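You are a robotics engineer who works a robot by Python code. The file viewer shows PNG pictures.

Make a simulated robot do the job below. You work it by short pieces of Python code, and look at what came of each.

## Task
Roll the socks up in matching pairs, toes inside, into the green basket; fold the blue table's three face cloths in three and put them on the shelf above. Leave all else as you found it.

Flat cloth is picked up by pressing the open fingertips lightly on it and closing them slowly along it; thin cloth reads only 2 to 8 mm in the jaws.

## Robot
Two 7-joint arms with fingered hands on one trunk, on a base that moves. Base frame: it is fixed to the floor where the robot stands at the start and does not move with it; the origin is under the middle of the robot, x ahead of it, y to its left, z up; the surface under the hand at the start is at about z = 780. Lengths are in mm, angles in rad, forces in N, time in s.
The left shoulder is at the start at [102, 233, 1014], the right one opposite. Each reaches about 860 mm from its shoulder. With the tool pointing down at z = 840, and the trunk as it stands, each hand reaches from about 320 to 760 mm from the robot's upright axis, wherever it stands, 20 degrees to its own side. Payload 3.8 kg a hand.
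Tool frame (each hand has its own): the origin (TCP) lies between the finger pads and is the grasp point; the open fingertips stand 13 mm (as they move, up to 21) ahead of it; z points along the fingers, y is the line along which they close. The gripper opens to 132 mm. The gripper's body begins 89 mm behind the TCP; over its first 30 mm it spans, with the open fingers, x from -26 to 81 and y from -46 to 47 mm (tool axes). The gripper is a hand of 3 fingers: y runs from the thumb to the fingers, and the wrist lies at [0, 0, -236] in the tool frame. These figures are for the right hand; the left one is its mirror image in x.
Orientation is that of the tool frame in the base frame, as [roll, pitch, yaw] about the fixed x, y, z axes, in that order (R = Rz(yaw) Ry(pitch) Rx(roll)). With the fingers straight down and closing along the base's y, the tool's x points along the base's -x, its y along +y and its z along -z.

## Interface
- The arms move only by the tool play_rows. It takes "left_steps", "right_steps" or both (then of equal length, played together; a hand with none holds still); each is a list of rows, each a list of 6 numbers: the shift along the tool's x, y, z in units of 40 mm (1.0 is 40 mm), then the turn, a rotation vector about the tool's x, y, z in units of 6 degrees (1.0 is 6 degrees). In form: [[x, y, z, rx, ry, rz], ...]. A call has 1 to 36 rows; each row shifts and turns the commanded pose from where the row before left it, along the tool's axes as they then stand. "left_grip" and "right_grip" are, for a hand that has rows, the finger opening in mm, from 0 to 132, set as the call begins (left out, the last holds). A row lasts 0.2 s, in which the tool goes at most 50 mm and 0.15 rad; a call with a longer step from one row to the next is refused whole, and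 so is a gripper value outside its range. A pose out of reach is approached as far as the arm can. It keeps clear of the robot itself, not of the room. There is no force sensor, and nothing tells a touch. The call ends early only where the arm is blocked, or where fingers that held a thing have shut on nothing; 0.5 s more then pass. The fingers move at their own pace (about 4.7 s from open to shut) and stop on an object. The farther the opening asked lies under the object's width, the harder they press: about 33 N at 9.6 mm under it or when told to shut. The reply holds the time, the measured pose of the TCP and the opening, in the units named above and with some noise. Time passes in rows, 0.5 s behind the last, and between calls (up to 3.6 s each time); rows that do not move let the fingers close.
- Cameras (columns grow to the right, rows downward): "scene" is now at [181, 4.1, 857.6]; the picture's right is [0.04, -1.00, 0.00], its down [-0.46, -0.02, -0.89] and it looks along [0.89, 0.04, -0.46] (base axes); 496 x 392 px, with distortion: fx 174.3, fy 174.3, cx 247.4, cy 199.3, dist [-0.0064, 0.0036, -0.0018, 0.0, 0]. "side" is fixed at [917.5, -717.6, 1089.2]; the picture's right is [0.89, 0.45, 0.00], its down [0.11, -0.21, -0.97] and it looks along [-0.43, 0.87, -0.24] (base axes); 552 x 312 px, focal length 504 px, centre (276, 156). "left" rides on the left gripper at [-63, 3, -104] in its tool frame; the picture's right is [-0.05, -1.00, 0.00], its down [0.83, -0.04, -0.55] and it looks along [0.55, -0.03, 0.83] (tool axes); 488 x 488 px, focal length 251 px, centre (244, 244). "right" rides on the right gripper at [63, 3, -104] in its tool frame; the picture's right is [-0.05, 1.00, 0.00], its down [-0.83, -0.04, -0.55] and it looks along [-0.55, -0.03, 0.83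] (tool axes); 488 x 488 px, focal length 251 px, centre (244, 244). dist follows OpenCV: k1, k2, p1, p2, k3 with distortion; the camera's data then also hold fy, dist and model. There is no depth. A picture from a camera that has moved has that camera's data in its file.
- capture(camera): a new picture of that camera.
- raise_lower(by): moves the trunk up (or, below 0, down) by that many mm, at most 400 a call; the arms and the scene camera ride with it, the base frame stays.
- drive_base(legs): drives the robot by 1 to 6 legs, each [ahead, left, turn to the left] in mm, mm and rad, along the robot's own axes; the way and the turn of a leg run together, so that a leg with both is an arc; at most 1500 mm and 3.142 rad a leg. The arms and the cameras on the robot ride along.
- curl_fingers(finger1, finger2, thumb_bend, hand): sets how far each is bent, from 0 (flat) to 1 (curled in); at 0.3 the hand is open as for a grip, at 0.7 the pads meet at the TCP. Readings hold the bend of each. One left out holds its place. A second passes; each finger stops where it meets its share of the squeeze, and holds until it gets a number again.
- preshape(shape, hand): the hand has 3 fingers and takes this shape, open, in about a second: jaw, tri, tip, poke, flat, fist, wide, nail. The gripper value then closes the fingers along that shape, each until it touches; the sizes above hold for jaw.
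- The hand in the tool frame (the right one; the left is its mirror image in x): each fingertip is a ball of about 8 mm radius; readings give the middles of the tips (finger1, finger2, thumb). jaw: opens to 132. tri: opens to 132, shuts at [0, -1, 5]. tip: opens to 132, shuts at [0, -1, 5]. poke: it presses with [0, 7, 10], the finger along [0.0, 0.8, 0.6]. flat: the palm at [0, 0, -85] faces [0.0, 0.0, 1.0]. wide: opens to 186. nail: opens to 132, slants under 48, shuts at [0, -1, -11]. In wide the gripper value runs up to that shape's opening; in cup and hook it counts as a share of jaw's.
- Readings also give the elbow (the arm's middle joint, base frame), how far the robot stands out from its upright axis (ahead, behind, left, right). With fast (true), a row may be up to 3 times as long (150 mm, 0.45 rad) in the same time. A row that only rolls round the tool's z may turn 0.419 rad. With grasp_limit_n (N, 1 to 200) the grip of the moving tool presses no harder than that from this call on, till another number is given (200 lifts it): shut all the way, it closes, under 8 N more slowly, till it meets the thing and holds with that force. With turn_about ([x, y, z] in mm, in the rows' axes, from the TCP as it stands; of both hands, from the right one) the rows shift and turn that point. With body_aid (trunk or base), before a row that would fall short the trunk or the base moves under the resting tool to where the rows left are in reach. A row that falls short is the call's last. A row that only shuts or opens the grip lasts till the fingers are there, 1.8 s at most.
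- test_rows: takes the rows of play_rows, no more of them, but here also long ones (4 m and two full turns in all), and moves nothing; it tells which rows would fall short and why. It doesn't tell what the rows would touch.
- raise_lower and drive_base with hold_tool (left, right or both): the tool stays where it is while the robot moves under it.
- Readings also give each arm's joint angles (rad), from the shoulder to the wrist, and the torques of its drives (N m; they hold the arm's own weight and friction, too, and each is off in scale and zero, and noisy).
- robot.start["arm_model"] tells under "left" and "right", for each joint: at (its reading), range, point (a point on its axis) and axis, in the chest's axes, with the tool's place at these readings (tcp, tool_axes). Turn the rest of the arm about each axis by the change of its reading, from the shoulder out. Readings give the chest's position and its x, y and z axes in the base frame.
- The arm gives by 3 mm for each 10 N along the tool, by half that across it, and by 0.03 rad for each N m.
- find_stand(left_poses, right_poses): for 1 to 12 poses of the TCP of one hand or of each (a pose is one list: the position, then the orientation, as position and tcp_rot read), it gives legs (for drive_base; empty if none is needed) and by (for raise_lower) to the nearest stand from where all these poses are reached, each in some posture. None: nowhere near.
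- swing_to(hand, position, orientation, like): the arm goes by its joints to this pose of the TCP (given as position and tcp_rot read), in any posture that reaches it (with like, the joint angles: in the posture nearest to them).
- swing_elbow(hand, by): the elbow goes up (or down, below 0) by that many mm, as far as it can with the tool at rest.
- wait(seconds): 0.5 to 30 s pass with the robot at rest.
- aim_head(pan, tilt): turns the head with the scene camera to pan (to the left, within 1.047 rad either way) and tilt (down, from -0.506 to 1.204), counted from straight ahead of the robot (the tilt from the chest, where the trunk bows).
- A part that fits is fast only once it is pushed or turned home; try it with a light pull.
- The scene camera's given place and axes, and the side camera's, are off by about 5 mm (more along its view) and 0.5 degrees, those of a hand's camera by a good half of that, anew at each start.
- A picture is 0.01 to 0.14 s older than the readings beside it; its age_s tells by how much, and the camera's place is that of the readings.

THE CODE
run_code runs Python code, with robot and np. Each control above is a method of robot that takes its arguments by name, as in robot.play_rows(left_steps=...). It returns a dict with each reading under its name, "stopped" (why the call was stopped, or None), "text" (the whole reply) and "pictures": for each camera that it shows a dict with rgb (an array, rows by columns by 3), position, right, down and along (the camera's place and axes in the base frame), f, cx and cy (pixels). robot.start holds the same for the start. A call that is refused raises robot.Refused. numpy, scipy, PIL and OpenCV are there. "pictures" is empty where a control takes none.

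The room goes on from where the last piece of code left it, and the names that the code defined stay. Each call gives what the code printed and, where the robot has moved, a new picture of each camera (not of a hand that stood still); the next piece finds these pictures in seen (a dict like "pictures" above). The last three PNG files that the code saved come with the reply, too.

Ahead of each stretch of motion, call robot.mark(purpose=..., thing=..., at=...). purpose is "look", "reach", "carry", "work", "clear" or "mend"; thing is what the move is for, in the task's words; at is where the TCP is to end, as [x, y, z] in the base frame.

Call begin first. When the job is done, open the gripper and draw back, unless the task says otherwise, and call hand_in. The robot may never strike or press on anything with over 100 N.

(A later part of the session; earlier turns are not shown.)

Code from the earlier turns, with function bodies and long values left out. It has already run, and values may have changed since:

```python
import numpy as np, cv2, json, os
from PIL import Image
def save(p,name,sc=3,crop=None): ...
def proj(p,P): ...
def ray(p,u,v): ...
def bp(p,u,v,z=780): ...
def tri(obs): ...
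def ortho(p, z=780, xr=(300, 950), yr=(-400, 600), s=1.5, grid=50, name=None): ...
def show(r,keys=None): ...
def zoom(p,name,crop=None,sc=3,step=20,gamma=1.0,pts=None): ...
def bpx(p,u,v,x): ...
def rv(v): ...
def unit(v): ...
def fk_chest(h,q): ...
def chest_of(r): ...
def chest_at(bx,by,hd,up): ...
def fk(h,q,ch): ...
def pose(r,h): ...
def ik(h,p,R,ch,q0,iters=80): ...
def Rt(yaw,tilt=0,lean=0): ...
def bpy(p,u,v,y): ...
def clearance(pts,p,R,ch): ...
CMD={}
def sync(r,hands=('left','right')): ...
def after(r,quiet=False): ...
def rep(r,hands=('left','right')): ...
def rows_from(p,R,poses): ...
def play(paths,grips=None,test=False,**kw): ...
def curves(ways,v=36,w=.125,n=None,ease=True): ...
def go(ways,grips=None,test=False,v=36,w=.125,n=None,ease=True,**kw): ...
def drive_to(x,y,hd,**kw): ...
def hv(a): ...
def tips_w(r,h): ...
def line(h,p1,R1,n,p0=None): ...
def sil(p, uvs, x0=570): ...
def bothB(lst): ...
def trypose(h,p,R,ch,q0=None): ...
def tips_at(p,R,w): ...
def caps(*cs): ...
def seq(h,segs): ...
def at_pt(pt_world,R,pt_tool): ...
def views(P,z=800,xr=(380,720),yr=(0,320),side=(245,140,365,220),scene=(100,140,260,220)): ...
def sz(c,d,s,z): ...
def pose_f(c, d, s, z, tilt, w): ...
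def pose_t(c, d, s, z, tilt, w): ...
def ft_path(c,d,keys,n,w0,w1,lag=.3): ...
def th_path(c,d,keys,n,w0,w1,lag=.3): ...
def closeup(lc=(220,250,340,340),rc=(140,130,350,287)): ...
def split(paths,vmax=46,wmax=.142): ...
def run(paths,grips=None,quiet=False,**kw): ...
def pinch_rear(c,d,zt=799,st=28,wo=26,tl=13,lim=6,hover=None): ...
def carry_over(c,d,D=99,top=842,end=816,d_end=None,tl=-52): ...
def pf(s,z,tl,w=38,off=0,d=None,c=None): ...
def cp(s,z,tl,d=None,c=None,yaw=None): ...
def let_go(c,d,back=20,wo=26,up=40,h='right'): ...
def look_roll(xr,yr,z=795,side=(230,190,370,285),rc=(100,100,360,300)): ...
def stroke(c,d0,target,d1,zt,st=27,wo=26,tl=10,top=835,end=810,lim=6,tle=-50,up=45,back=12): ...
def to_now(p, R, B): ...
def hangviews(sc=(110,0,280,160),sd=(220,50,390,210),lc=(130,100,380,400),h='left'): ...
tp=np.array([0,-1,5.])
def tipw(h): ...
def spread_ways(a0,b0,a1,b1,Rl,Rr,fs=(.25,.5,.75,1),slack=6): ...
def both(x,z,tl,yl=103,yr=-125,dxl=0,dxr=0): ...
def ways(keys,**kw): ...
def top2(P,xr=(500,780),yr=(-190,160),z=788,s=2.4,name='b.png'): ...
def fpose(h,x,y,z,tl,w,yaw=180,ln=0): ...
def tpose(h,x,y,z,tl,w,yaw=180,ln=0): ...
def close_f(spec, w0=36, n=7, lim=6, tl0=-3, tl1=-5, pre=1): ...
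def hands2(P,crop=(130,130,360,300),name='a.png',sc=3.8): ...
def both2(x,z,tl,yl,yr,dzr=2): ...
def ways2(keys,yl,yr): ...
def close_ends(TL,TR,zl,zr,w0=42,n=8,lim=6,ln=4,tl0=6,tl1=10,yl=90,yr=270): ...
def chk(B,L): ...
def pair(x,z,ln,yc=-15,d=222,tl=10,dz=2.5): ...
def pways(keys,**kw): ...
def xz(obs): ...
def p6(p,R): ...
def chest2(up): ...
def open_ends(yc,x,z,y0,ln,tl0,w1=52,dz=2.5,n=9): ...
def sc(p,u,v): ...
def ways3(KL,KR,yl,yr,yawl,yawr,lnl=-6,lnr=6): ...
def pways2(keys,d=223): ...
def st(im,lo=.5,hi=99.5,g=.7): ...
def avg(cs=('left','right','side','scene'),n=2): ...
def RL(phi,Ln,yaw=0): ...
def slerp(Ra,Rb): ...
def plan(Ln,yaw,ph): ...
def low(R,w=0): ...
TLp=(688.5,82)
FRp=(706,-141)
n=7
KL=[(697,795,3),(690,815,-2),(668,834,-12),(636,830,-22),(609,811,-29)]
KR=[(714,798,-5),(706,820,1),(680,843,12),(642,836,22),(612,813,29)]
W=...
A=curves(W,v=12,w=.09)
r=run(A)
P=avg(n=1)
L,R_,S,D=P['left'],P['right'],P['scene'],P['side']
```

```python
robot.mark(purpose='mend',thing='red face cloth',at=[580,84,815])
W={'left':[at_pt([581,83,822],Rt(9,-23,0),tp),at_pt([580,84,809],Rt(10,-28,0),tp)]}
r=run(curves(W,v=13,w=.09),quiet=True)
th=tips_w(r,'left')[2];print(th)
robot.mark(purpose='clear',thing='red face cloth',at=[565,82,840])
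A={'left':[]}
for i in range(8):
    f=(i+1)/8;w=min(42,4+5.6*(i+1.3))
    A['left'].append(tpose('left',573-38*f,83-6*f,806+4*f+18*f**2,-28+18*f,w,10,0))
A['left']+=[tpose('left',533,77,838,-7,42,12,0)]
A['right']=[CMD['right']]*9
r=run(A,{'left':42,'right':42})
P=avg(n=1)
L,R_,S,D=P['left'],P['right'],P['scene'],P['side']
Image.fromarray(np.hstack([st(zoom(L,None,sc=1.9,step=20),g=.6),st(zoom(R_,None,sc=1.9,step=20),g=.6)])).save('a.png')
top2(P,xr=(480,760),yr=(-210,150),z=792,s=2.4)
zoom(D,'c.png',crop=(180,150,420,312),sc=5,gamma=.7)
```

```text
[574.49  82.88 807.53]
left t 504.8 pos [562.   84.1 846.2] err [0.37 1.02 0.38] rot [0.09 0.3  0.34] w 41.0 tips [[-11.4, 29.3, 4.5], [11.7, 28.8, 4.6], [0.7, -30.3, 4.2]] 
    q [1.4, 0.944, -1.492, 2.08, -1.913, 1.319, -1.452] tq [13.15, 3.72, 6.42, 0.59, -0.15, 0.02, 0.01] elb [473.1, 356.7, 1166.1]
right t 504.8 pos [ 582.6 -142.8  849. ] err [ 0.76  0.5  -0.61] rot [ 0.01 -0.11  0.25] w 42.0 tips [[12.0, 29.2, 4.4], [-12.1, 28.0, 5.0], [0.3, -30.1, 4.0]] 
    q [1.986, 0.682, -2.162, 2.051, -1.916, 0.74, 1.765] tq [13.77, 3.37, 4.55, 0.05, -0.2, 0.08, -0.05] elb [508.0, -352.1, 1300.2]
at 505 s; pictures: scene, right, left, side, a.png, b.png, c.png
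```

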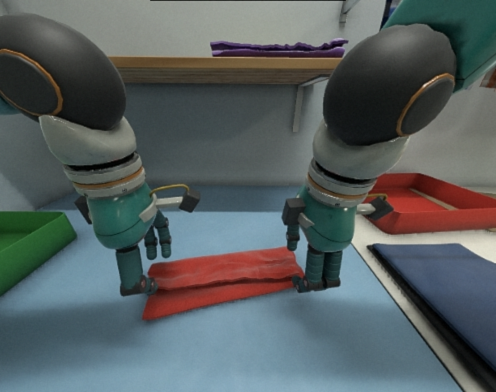

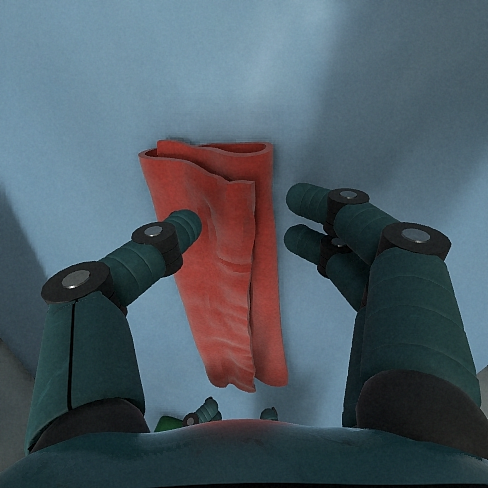

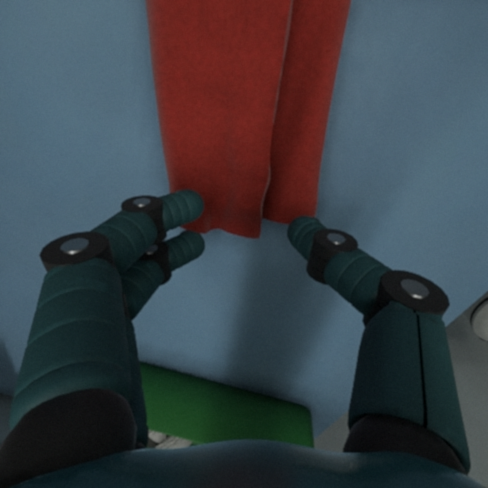

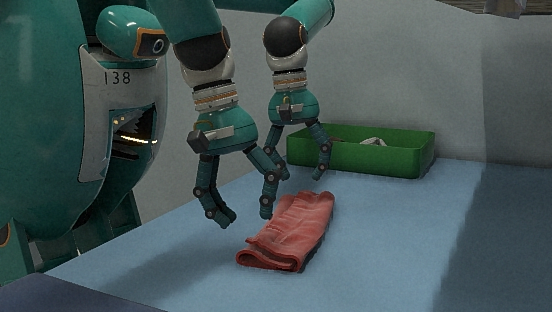

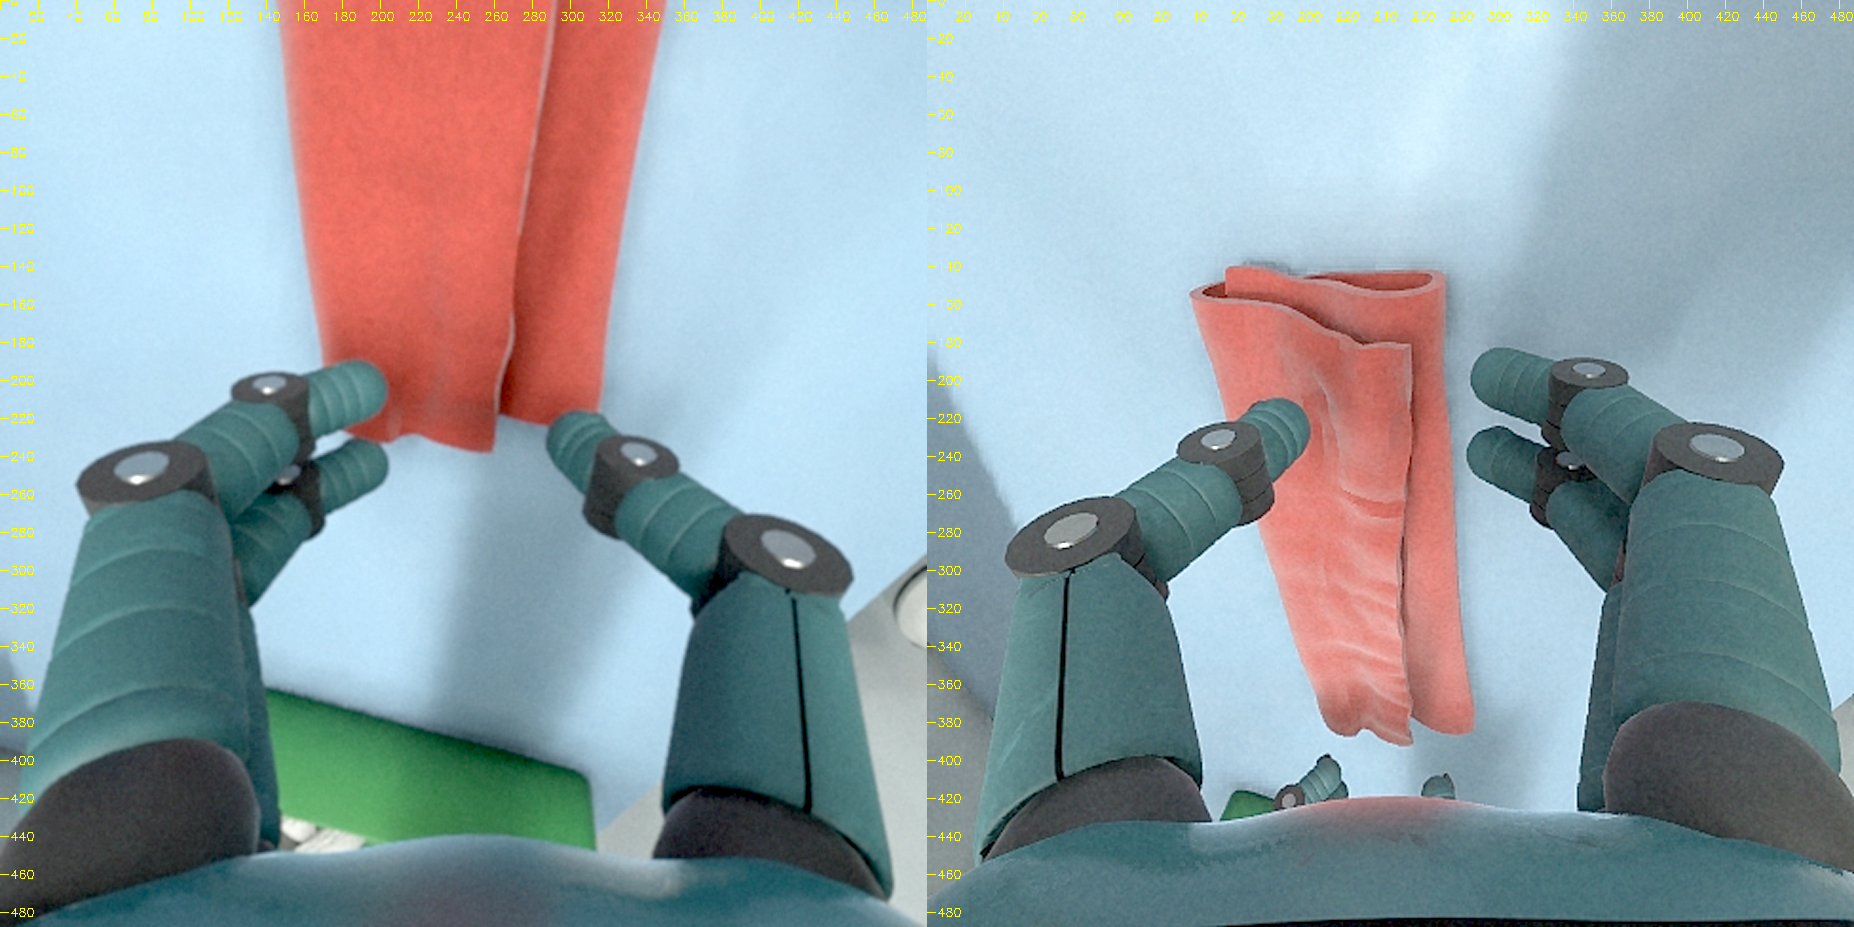

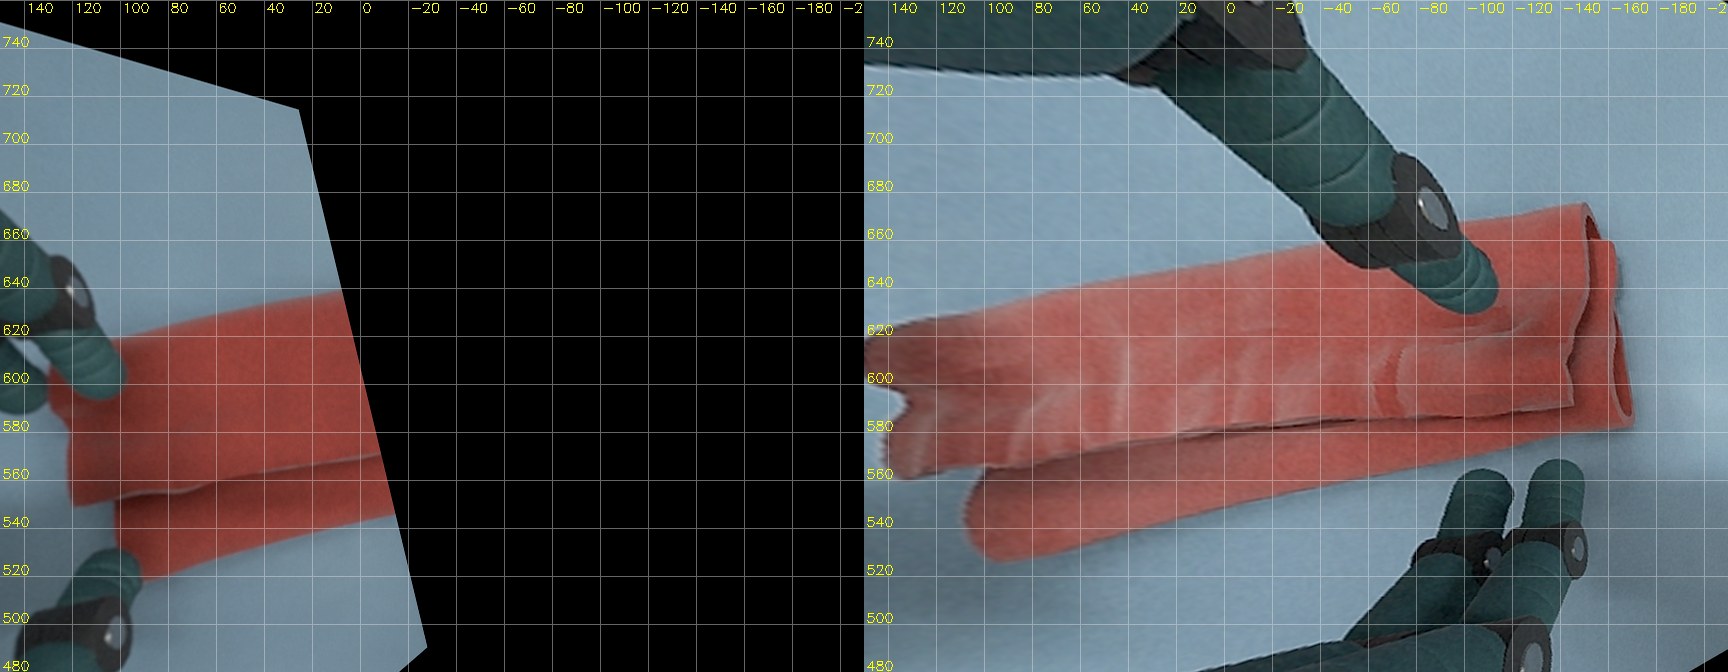

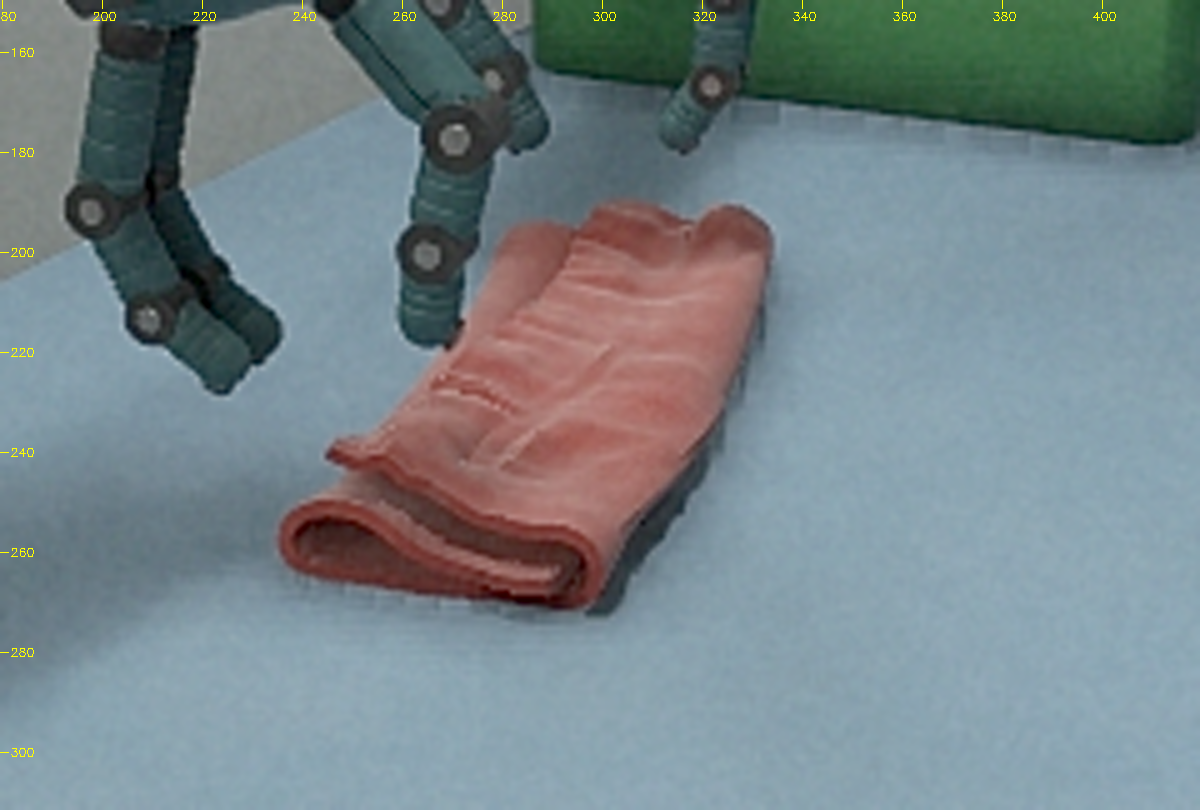

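```python
P=avg(n=2)
L,R_,S,D=P['left'],P['right'],P['scene'],P['side']
print('L flap corner',tri([(L,259,237),(R_,254,391)]),tri([(L,259,237),(D,298,191)]))
print('L near fold',bp(L,316,221,790),bp(L,262,217,792))
print('L top end',bp(L,215,228,802),bp(L,180,229,800))
print('R near',bp(R_,273,146,792),'R far',bp(R_,139,154,795),'R inner',bp(R_,158,140,790),bp(R_,200,146,787),'R flap',tri([(R_,254,181),(D,246,241)]),bp(R_,200,168,802))
Image.fromarray(np.hstack([st(zoom(L,None,crop=(140,140,340,280),sc=4.5,step=10),g=.6),st(zoom(S,None,crop=(125,250,225,320),sc=9,step=10))])).save('a.png')
```

```text
L flap corner (array([555.74, 110.21, 804.15]), [5.788988156596887, 5.788988156596911]) (array([549.22, 112.25, 801.77]), [0.5179285926561281, 0.5179285926561271])
L near fold [514.22  94.   790.  ] [551.35 101.92 792.  ]
L top end [580.96 115.38 802.  ] [605.69 125.86 800.  ]
R near [ 581.91 -169.35  792.  ] R far [ 672.37 -151.93  795.  ] R inner [ 659.64 -161.77  790.  ] [ 630.84 -161.25  787.  ] R flap (array([ 588.14, -152.63,  809.52]), [0.04797955025774226, 0.04797955025782498]) [ 624.97 -152.07  802.  ]
at 505 s; pictures: a.png
```

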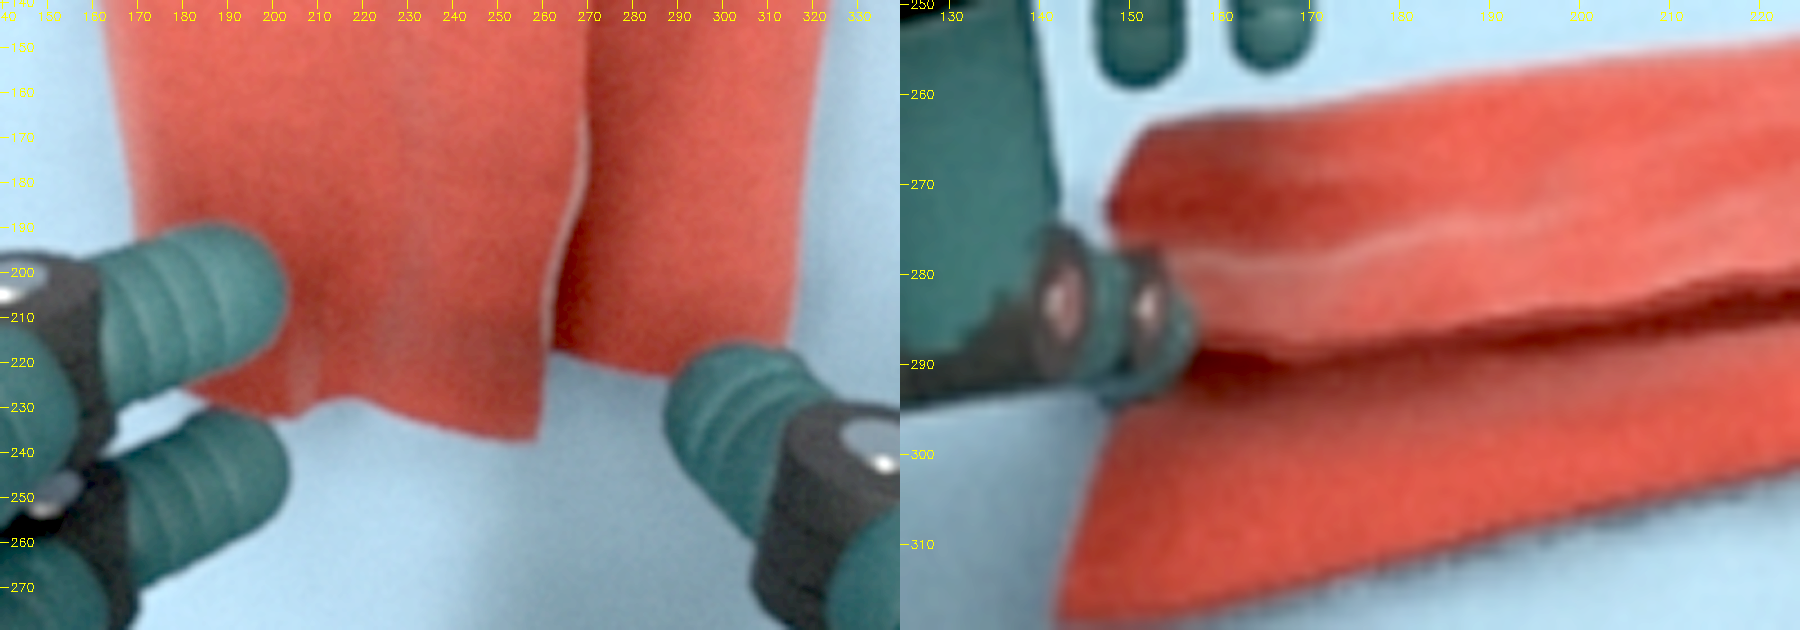

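```python
TL=(584.5,68);TR=(622,-115)
robot.mark(purpose='reach',thing='red face cloth',at=[577,97,795])
W={'left':[tpose('left',556,68,836,0,42,55,2),tpose('left',583,68,822,6,42,99,4),tpose('left',*TL,806,6,42,104,4)],
   'right':[tpose('right',620,-128,844,10,42,230,-2),tpose('right',*TR,826,6,42,275,-4),tpose('right',*TR,809,6,42,280,-4)]}
A=curves(W,v=25,w=.135)
for h,T,z,yw,ln in(('left',TL,793,104,4),('right',TR,796,280,-4)):
    A[h]+=[tpose(h,*T,z+d,6,42,yw,ln) for d in (8,3.5,0)]
print(len(A['left']))
r=run(A)
print(tips_w(r,'left'),tips_w(r,'right'))
P=caps('left','right','side')
hands2(P,crop=(100,110,390,400),sc=3)
zoom(P['side'],'c.png',crop=(160,130,420,312),sc=5,gamma=.7)
```

```text
17
left t 508.7 pos [577.3  98.4 796.1] err [0.41 1.1  2.07] rot [-0.02  0.2  -0.02] w 41.5 tips [[-11.4, 29.3, 4.5], [11.7, 28.8, 4.6], [0.7, -30.3, 4.2]] 
    q [1.152, 0.969, -1.342, 1.962, -1.976, 1.223, -0.045] tq [10.86, 4.51, 4.89, 1.33, 0.09, -0.07, -0.02] elb [442.1, 383.0, 1110.9]
right t 508.7 pos [ 628.  -145.   799.3] err [ 1.03 -0.14  2.27] rot [ 0.19 -0.22  0.32] w 42.8 tips [[12.0, 29.2, 4.4], [-12.1, 28.0, 5.0], [0.3, -30.1, 4.0]] 
    q [1.78, 0.677, -2.084, 1.667, -1.424, 0.675, -0.497] tq [12.51, 2.45, 3.86, 0.1, 0.02, -0.07, -0.08] elb [518.3, -368.0, 1236.9]
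[[581.66 129.12 789.33]
 [559.47 122.89 787.76]
 [584.3   68.63 795.04]] [[ 644.91 -171.17  792.56]
 [ 621.   -173.8   790.53]
 [ 623.45 -114.99  798.61]]
at 509 s; pictures: scene, right, left, side, a.png, c.png
```

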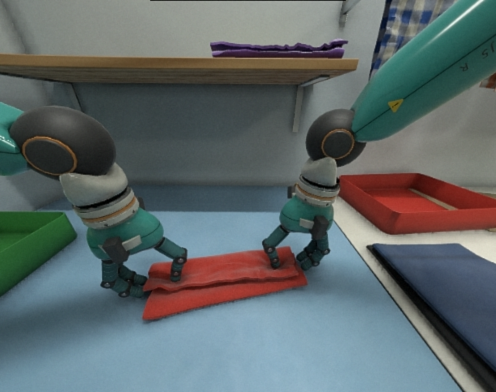

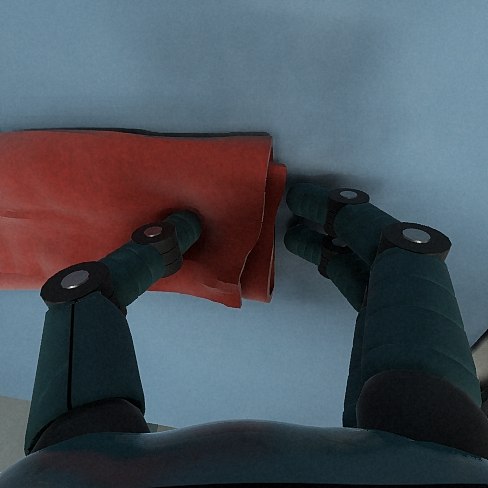

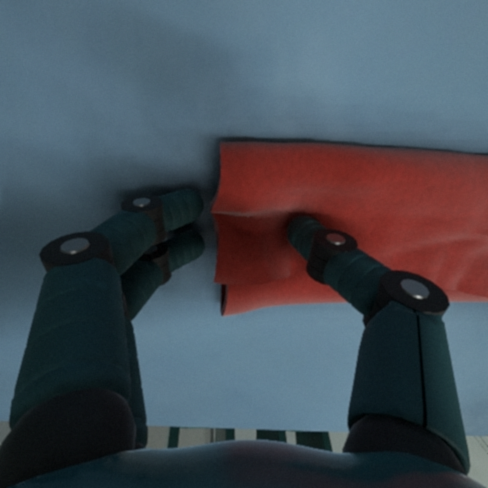

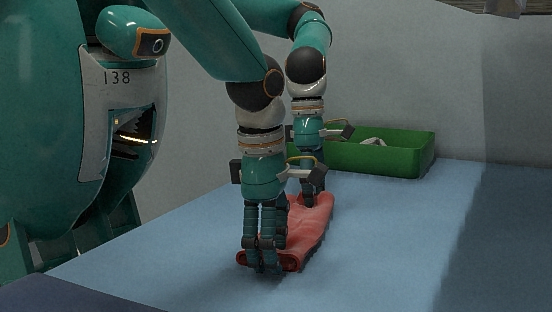

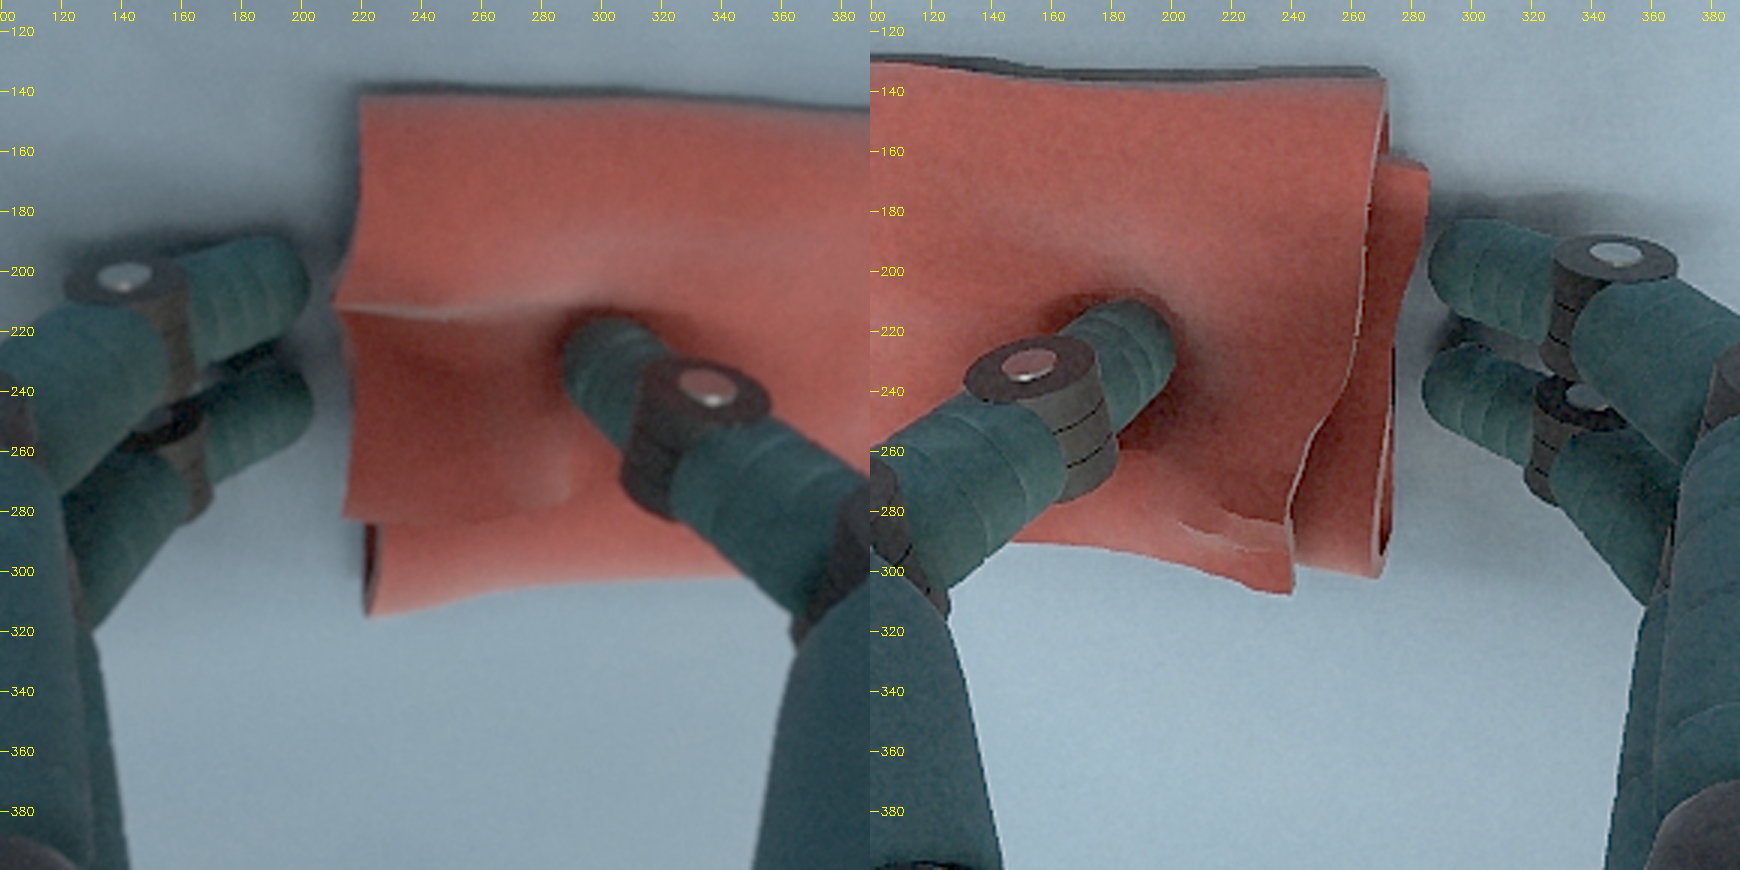

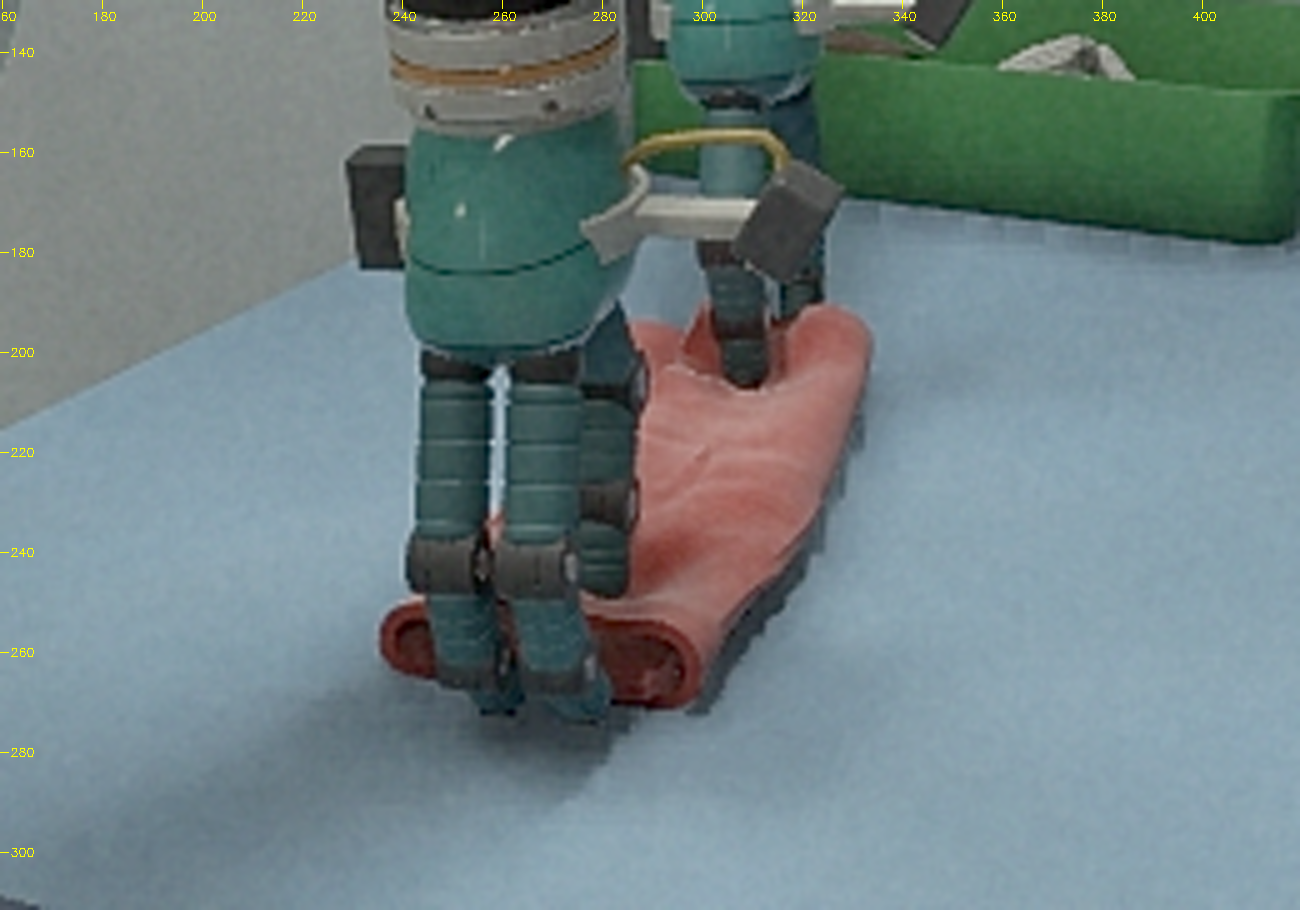

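```python
r=close_ends(TL,TR,792.5,796.5,yl=104,yr=280)
print(tips_w(r,'left'),tips_w(r,'right'))
P=caps('left','right','side')
hands2(P,crop=(100,110,390,400),sc=3)
zoom(P['side'],'c.png',crop=(160,130,420,312),sc=5,gamma=.7)
```

```text
left t 510.8 pos [581.6  80.8 797.6] err [0.18 1.65 2.88] rot [-0.19 -0.07  0.01] w 0.0 tips [[-12.2, 5.5, 6.7], [12.5, 9.2, 6.7], [-0.5, -14.4, 4.5]] 
    q [1.134, 0.956, -1.323, 1.958, -1.988, 1.175, -0.042] tq [10.7, 4.44, 5.13, 1.04, -0.22, -0.02, 0.04] elb [442.1, 381.0, 1104.9]
right t 510.8 pos [ 625.7 -126.9  799.9] err [ 1.98 -0.46  1.18] rot [0.09 0.07 0.01] w 9.0 tips [[11.9, 12.1, 6.3], [-12.9, 10.1, 6.0], [-0.2, -17.5, 4.0]] 
    q [1.765, 0.675, -2.065, 1.665, -1.4, 0.628, -0.524] tq [14.23, 2.83, 4.27, 0.24, -0.12, -0.2, -0.05] elb [518.8, -368.1, 1233.1]
[[592.8   88.16 790.93]
 [568.08  85.44 788.57]
 [586.01  66.49 795.66]] [[ 639.73 -135.55  792.43]
 [ 614.96 -137.66  791.34]
 [ 622.67 -109.23  799.02]]
at 511 s; pictures: scene, right, left, side, a.png, c.png
```

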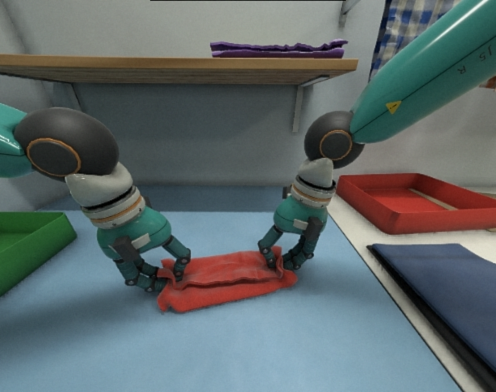

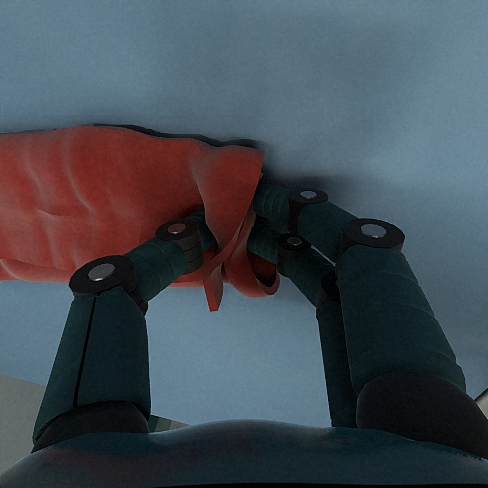

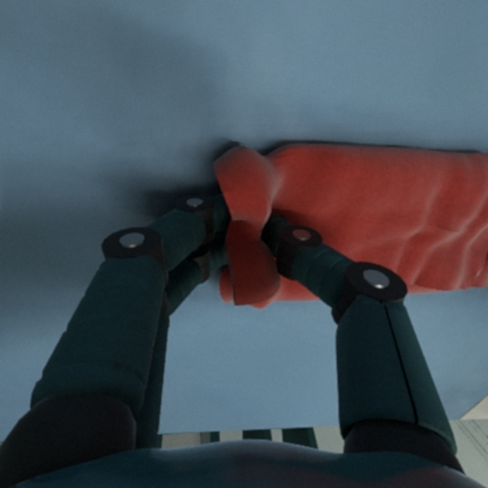

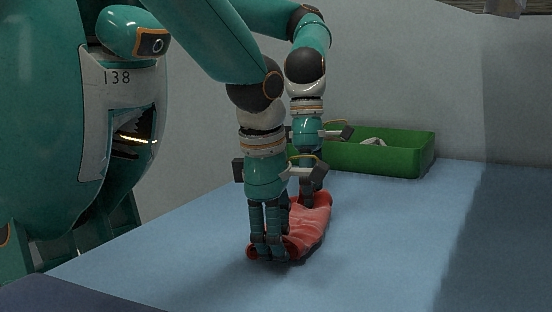

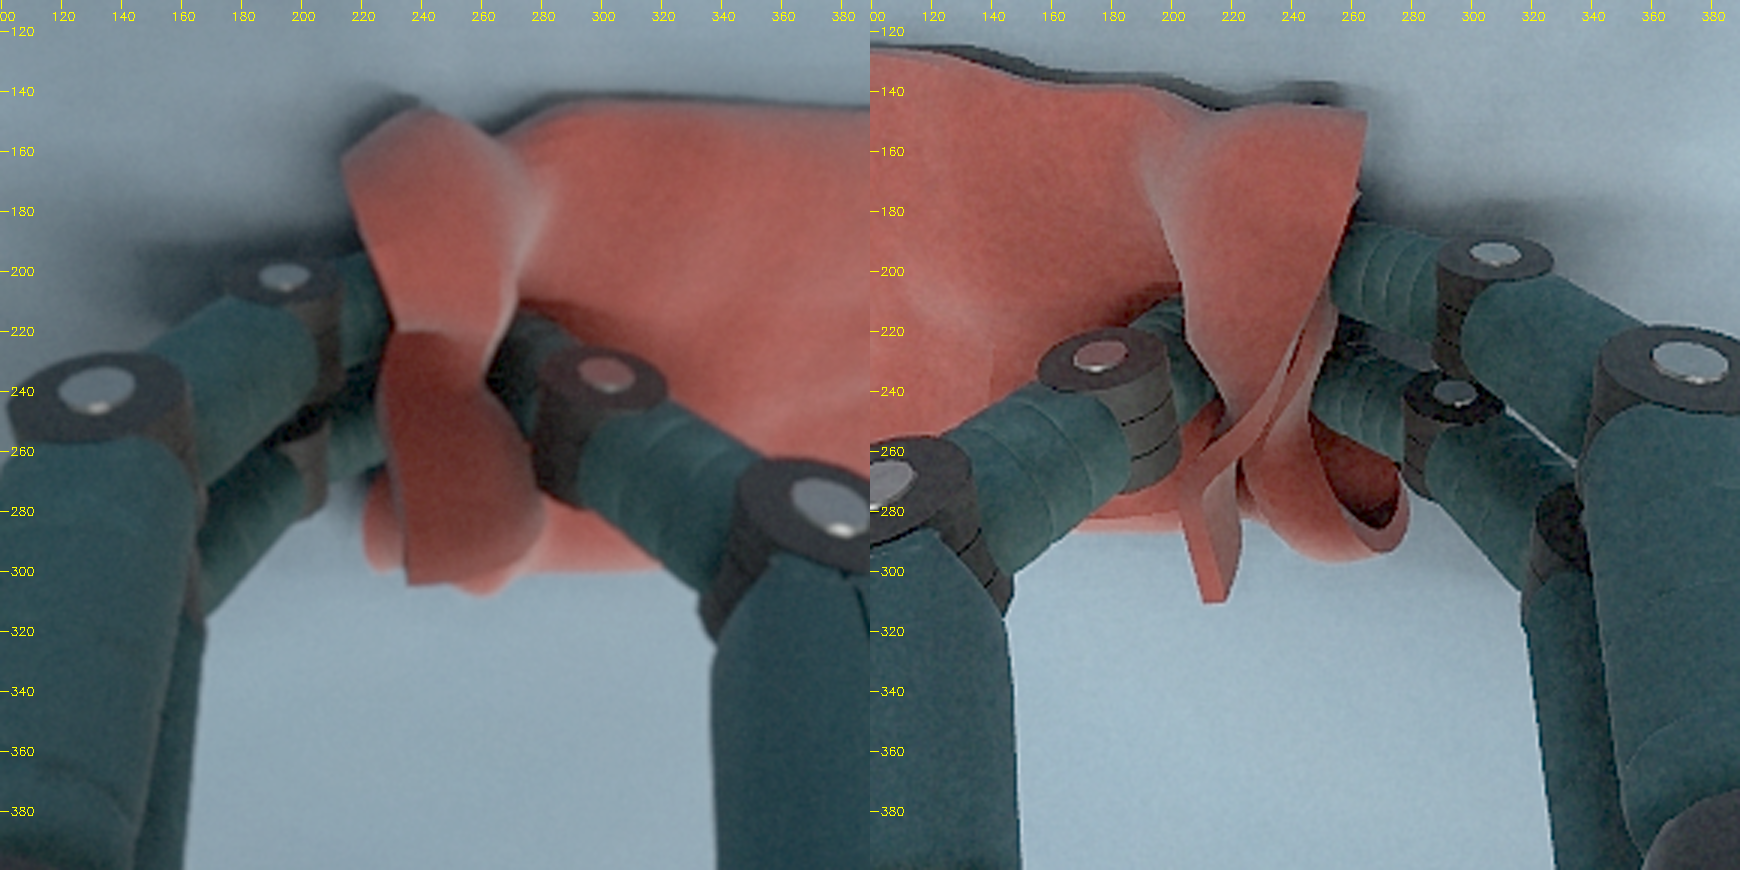

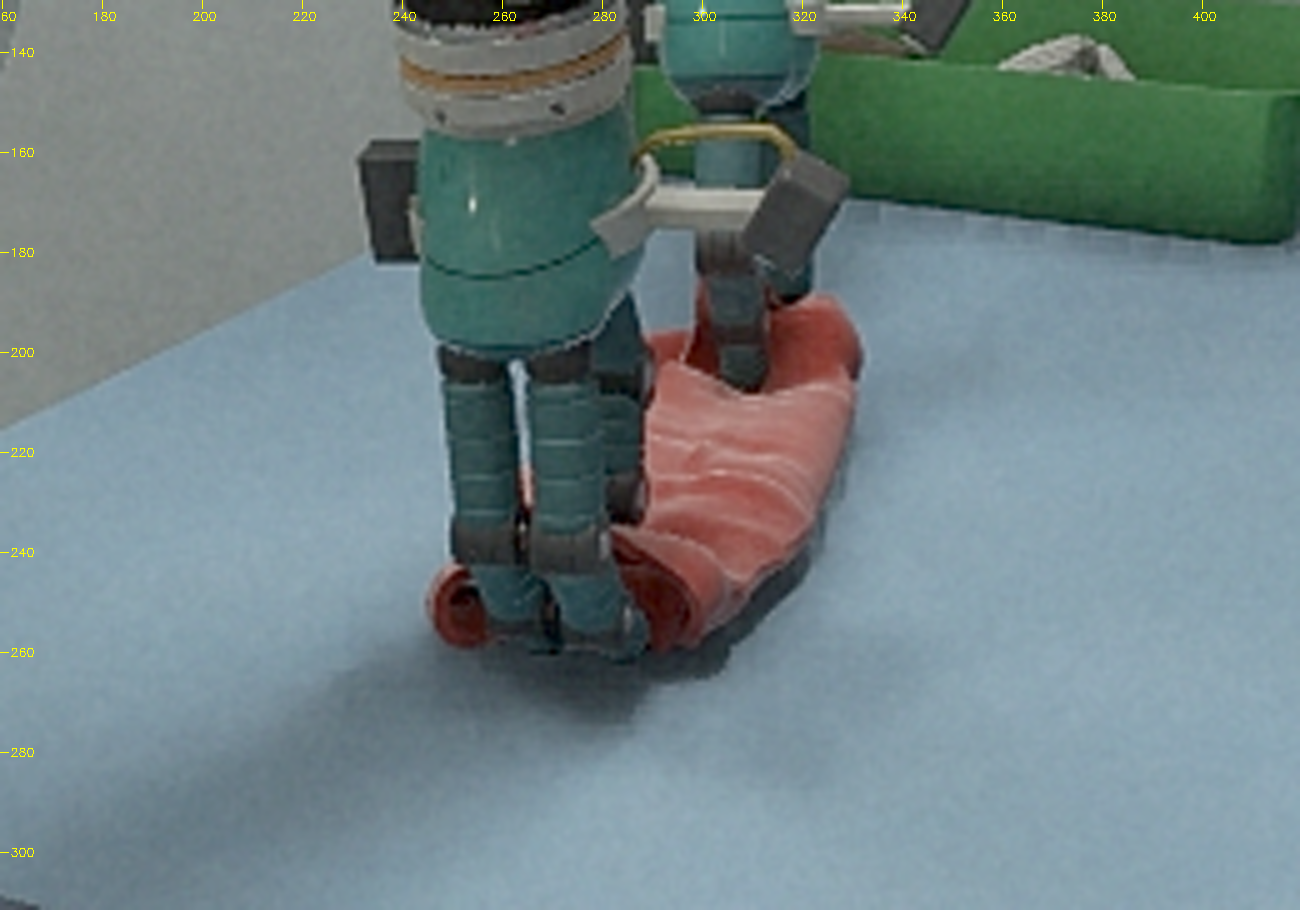

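```python
robot.mark(purpose='carry',thing='red face cloth',at=[846,284,1170])
pl,Rl=CMD['left'];pr,Rr=CMD['right']
a,b=pair(607,868,6,yc=-16,d=222,tl=10)
W={'left':[(pl+[0,2,16],Rl),(a[0]+[-14,0,0],Rt(99,10,6))],'right':[(pr+[0,-2,16],Rr),(b[0]+[14,0,0],Rt(276,10,-6))]}
A=curves(W,v=13)
r=run(A)
P=caps('left','right','side','scene')
hands2(P,crop=(100,110,390,400),sc=3)
Image.fromarray(np.hstack([zoom(P['side'],None,crop=(180,100,400,300),sc=4,gamma=.7),zoom(P['scene'],None,crop=(120,160,330,320),sc=5,gamma=.7)])).save('c.png')
```

```text
left t 513.4 pos [593.2  96.3 869. ] err [0.2 1.3 1. ] rot [ 0.07  0.52 -0.05] w 0.0 tips [[-12.2, 5.5, 6.7], [12.2, 7.9, 5.9], [-0.3, -13.2, 4.6]] 
    q [1.244, 1.075, -1.26, 2.037, -1.827, 1.227, -0.162] tq [12.0, 4.96, 6.74, 0.4, -0.31, -0.04, 0.03] elb [438.0, 398.9, 1152.1]
right t 513.4 pos [ 622.3 -127.1  869.7] err [ 1.3 -0.1 -0.8] rot [ 0.23 -0.27  0.13] w 7.1 tips [[12.2, 10.0, 4.8], [-12.0, 8.6, 5.9], [0.7, -17.6, 4.3]] 
    q [1.923, 0.773, -2.059, 1.817, -1.386, 0.667, -0.384] tq [15.07, 3.81, 5.31, -1.05, -0.11, 0.13, -0.04] elb [504.0, -382.9, 1288.0]
at 513 s; pictures: scene, right, left, side, a.png, c.png
```

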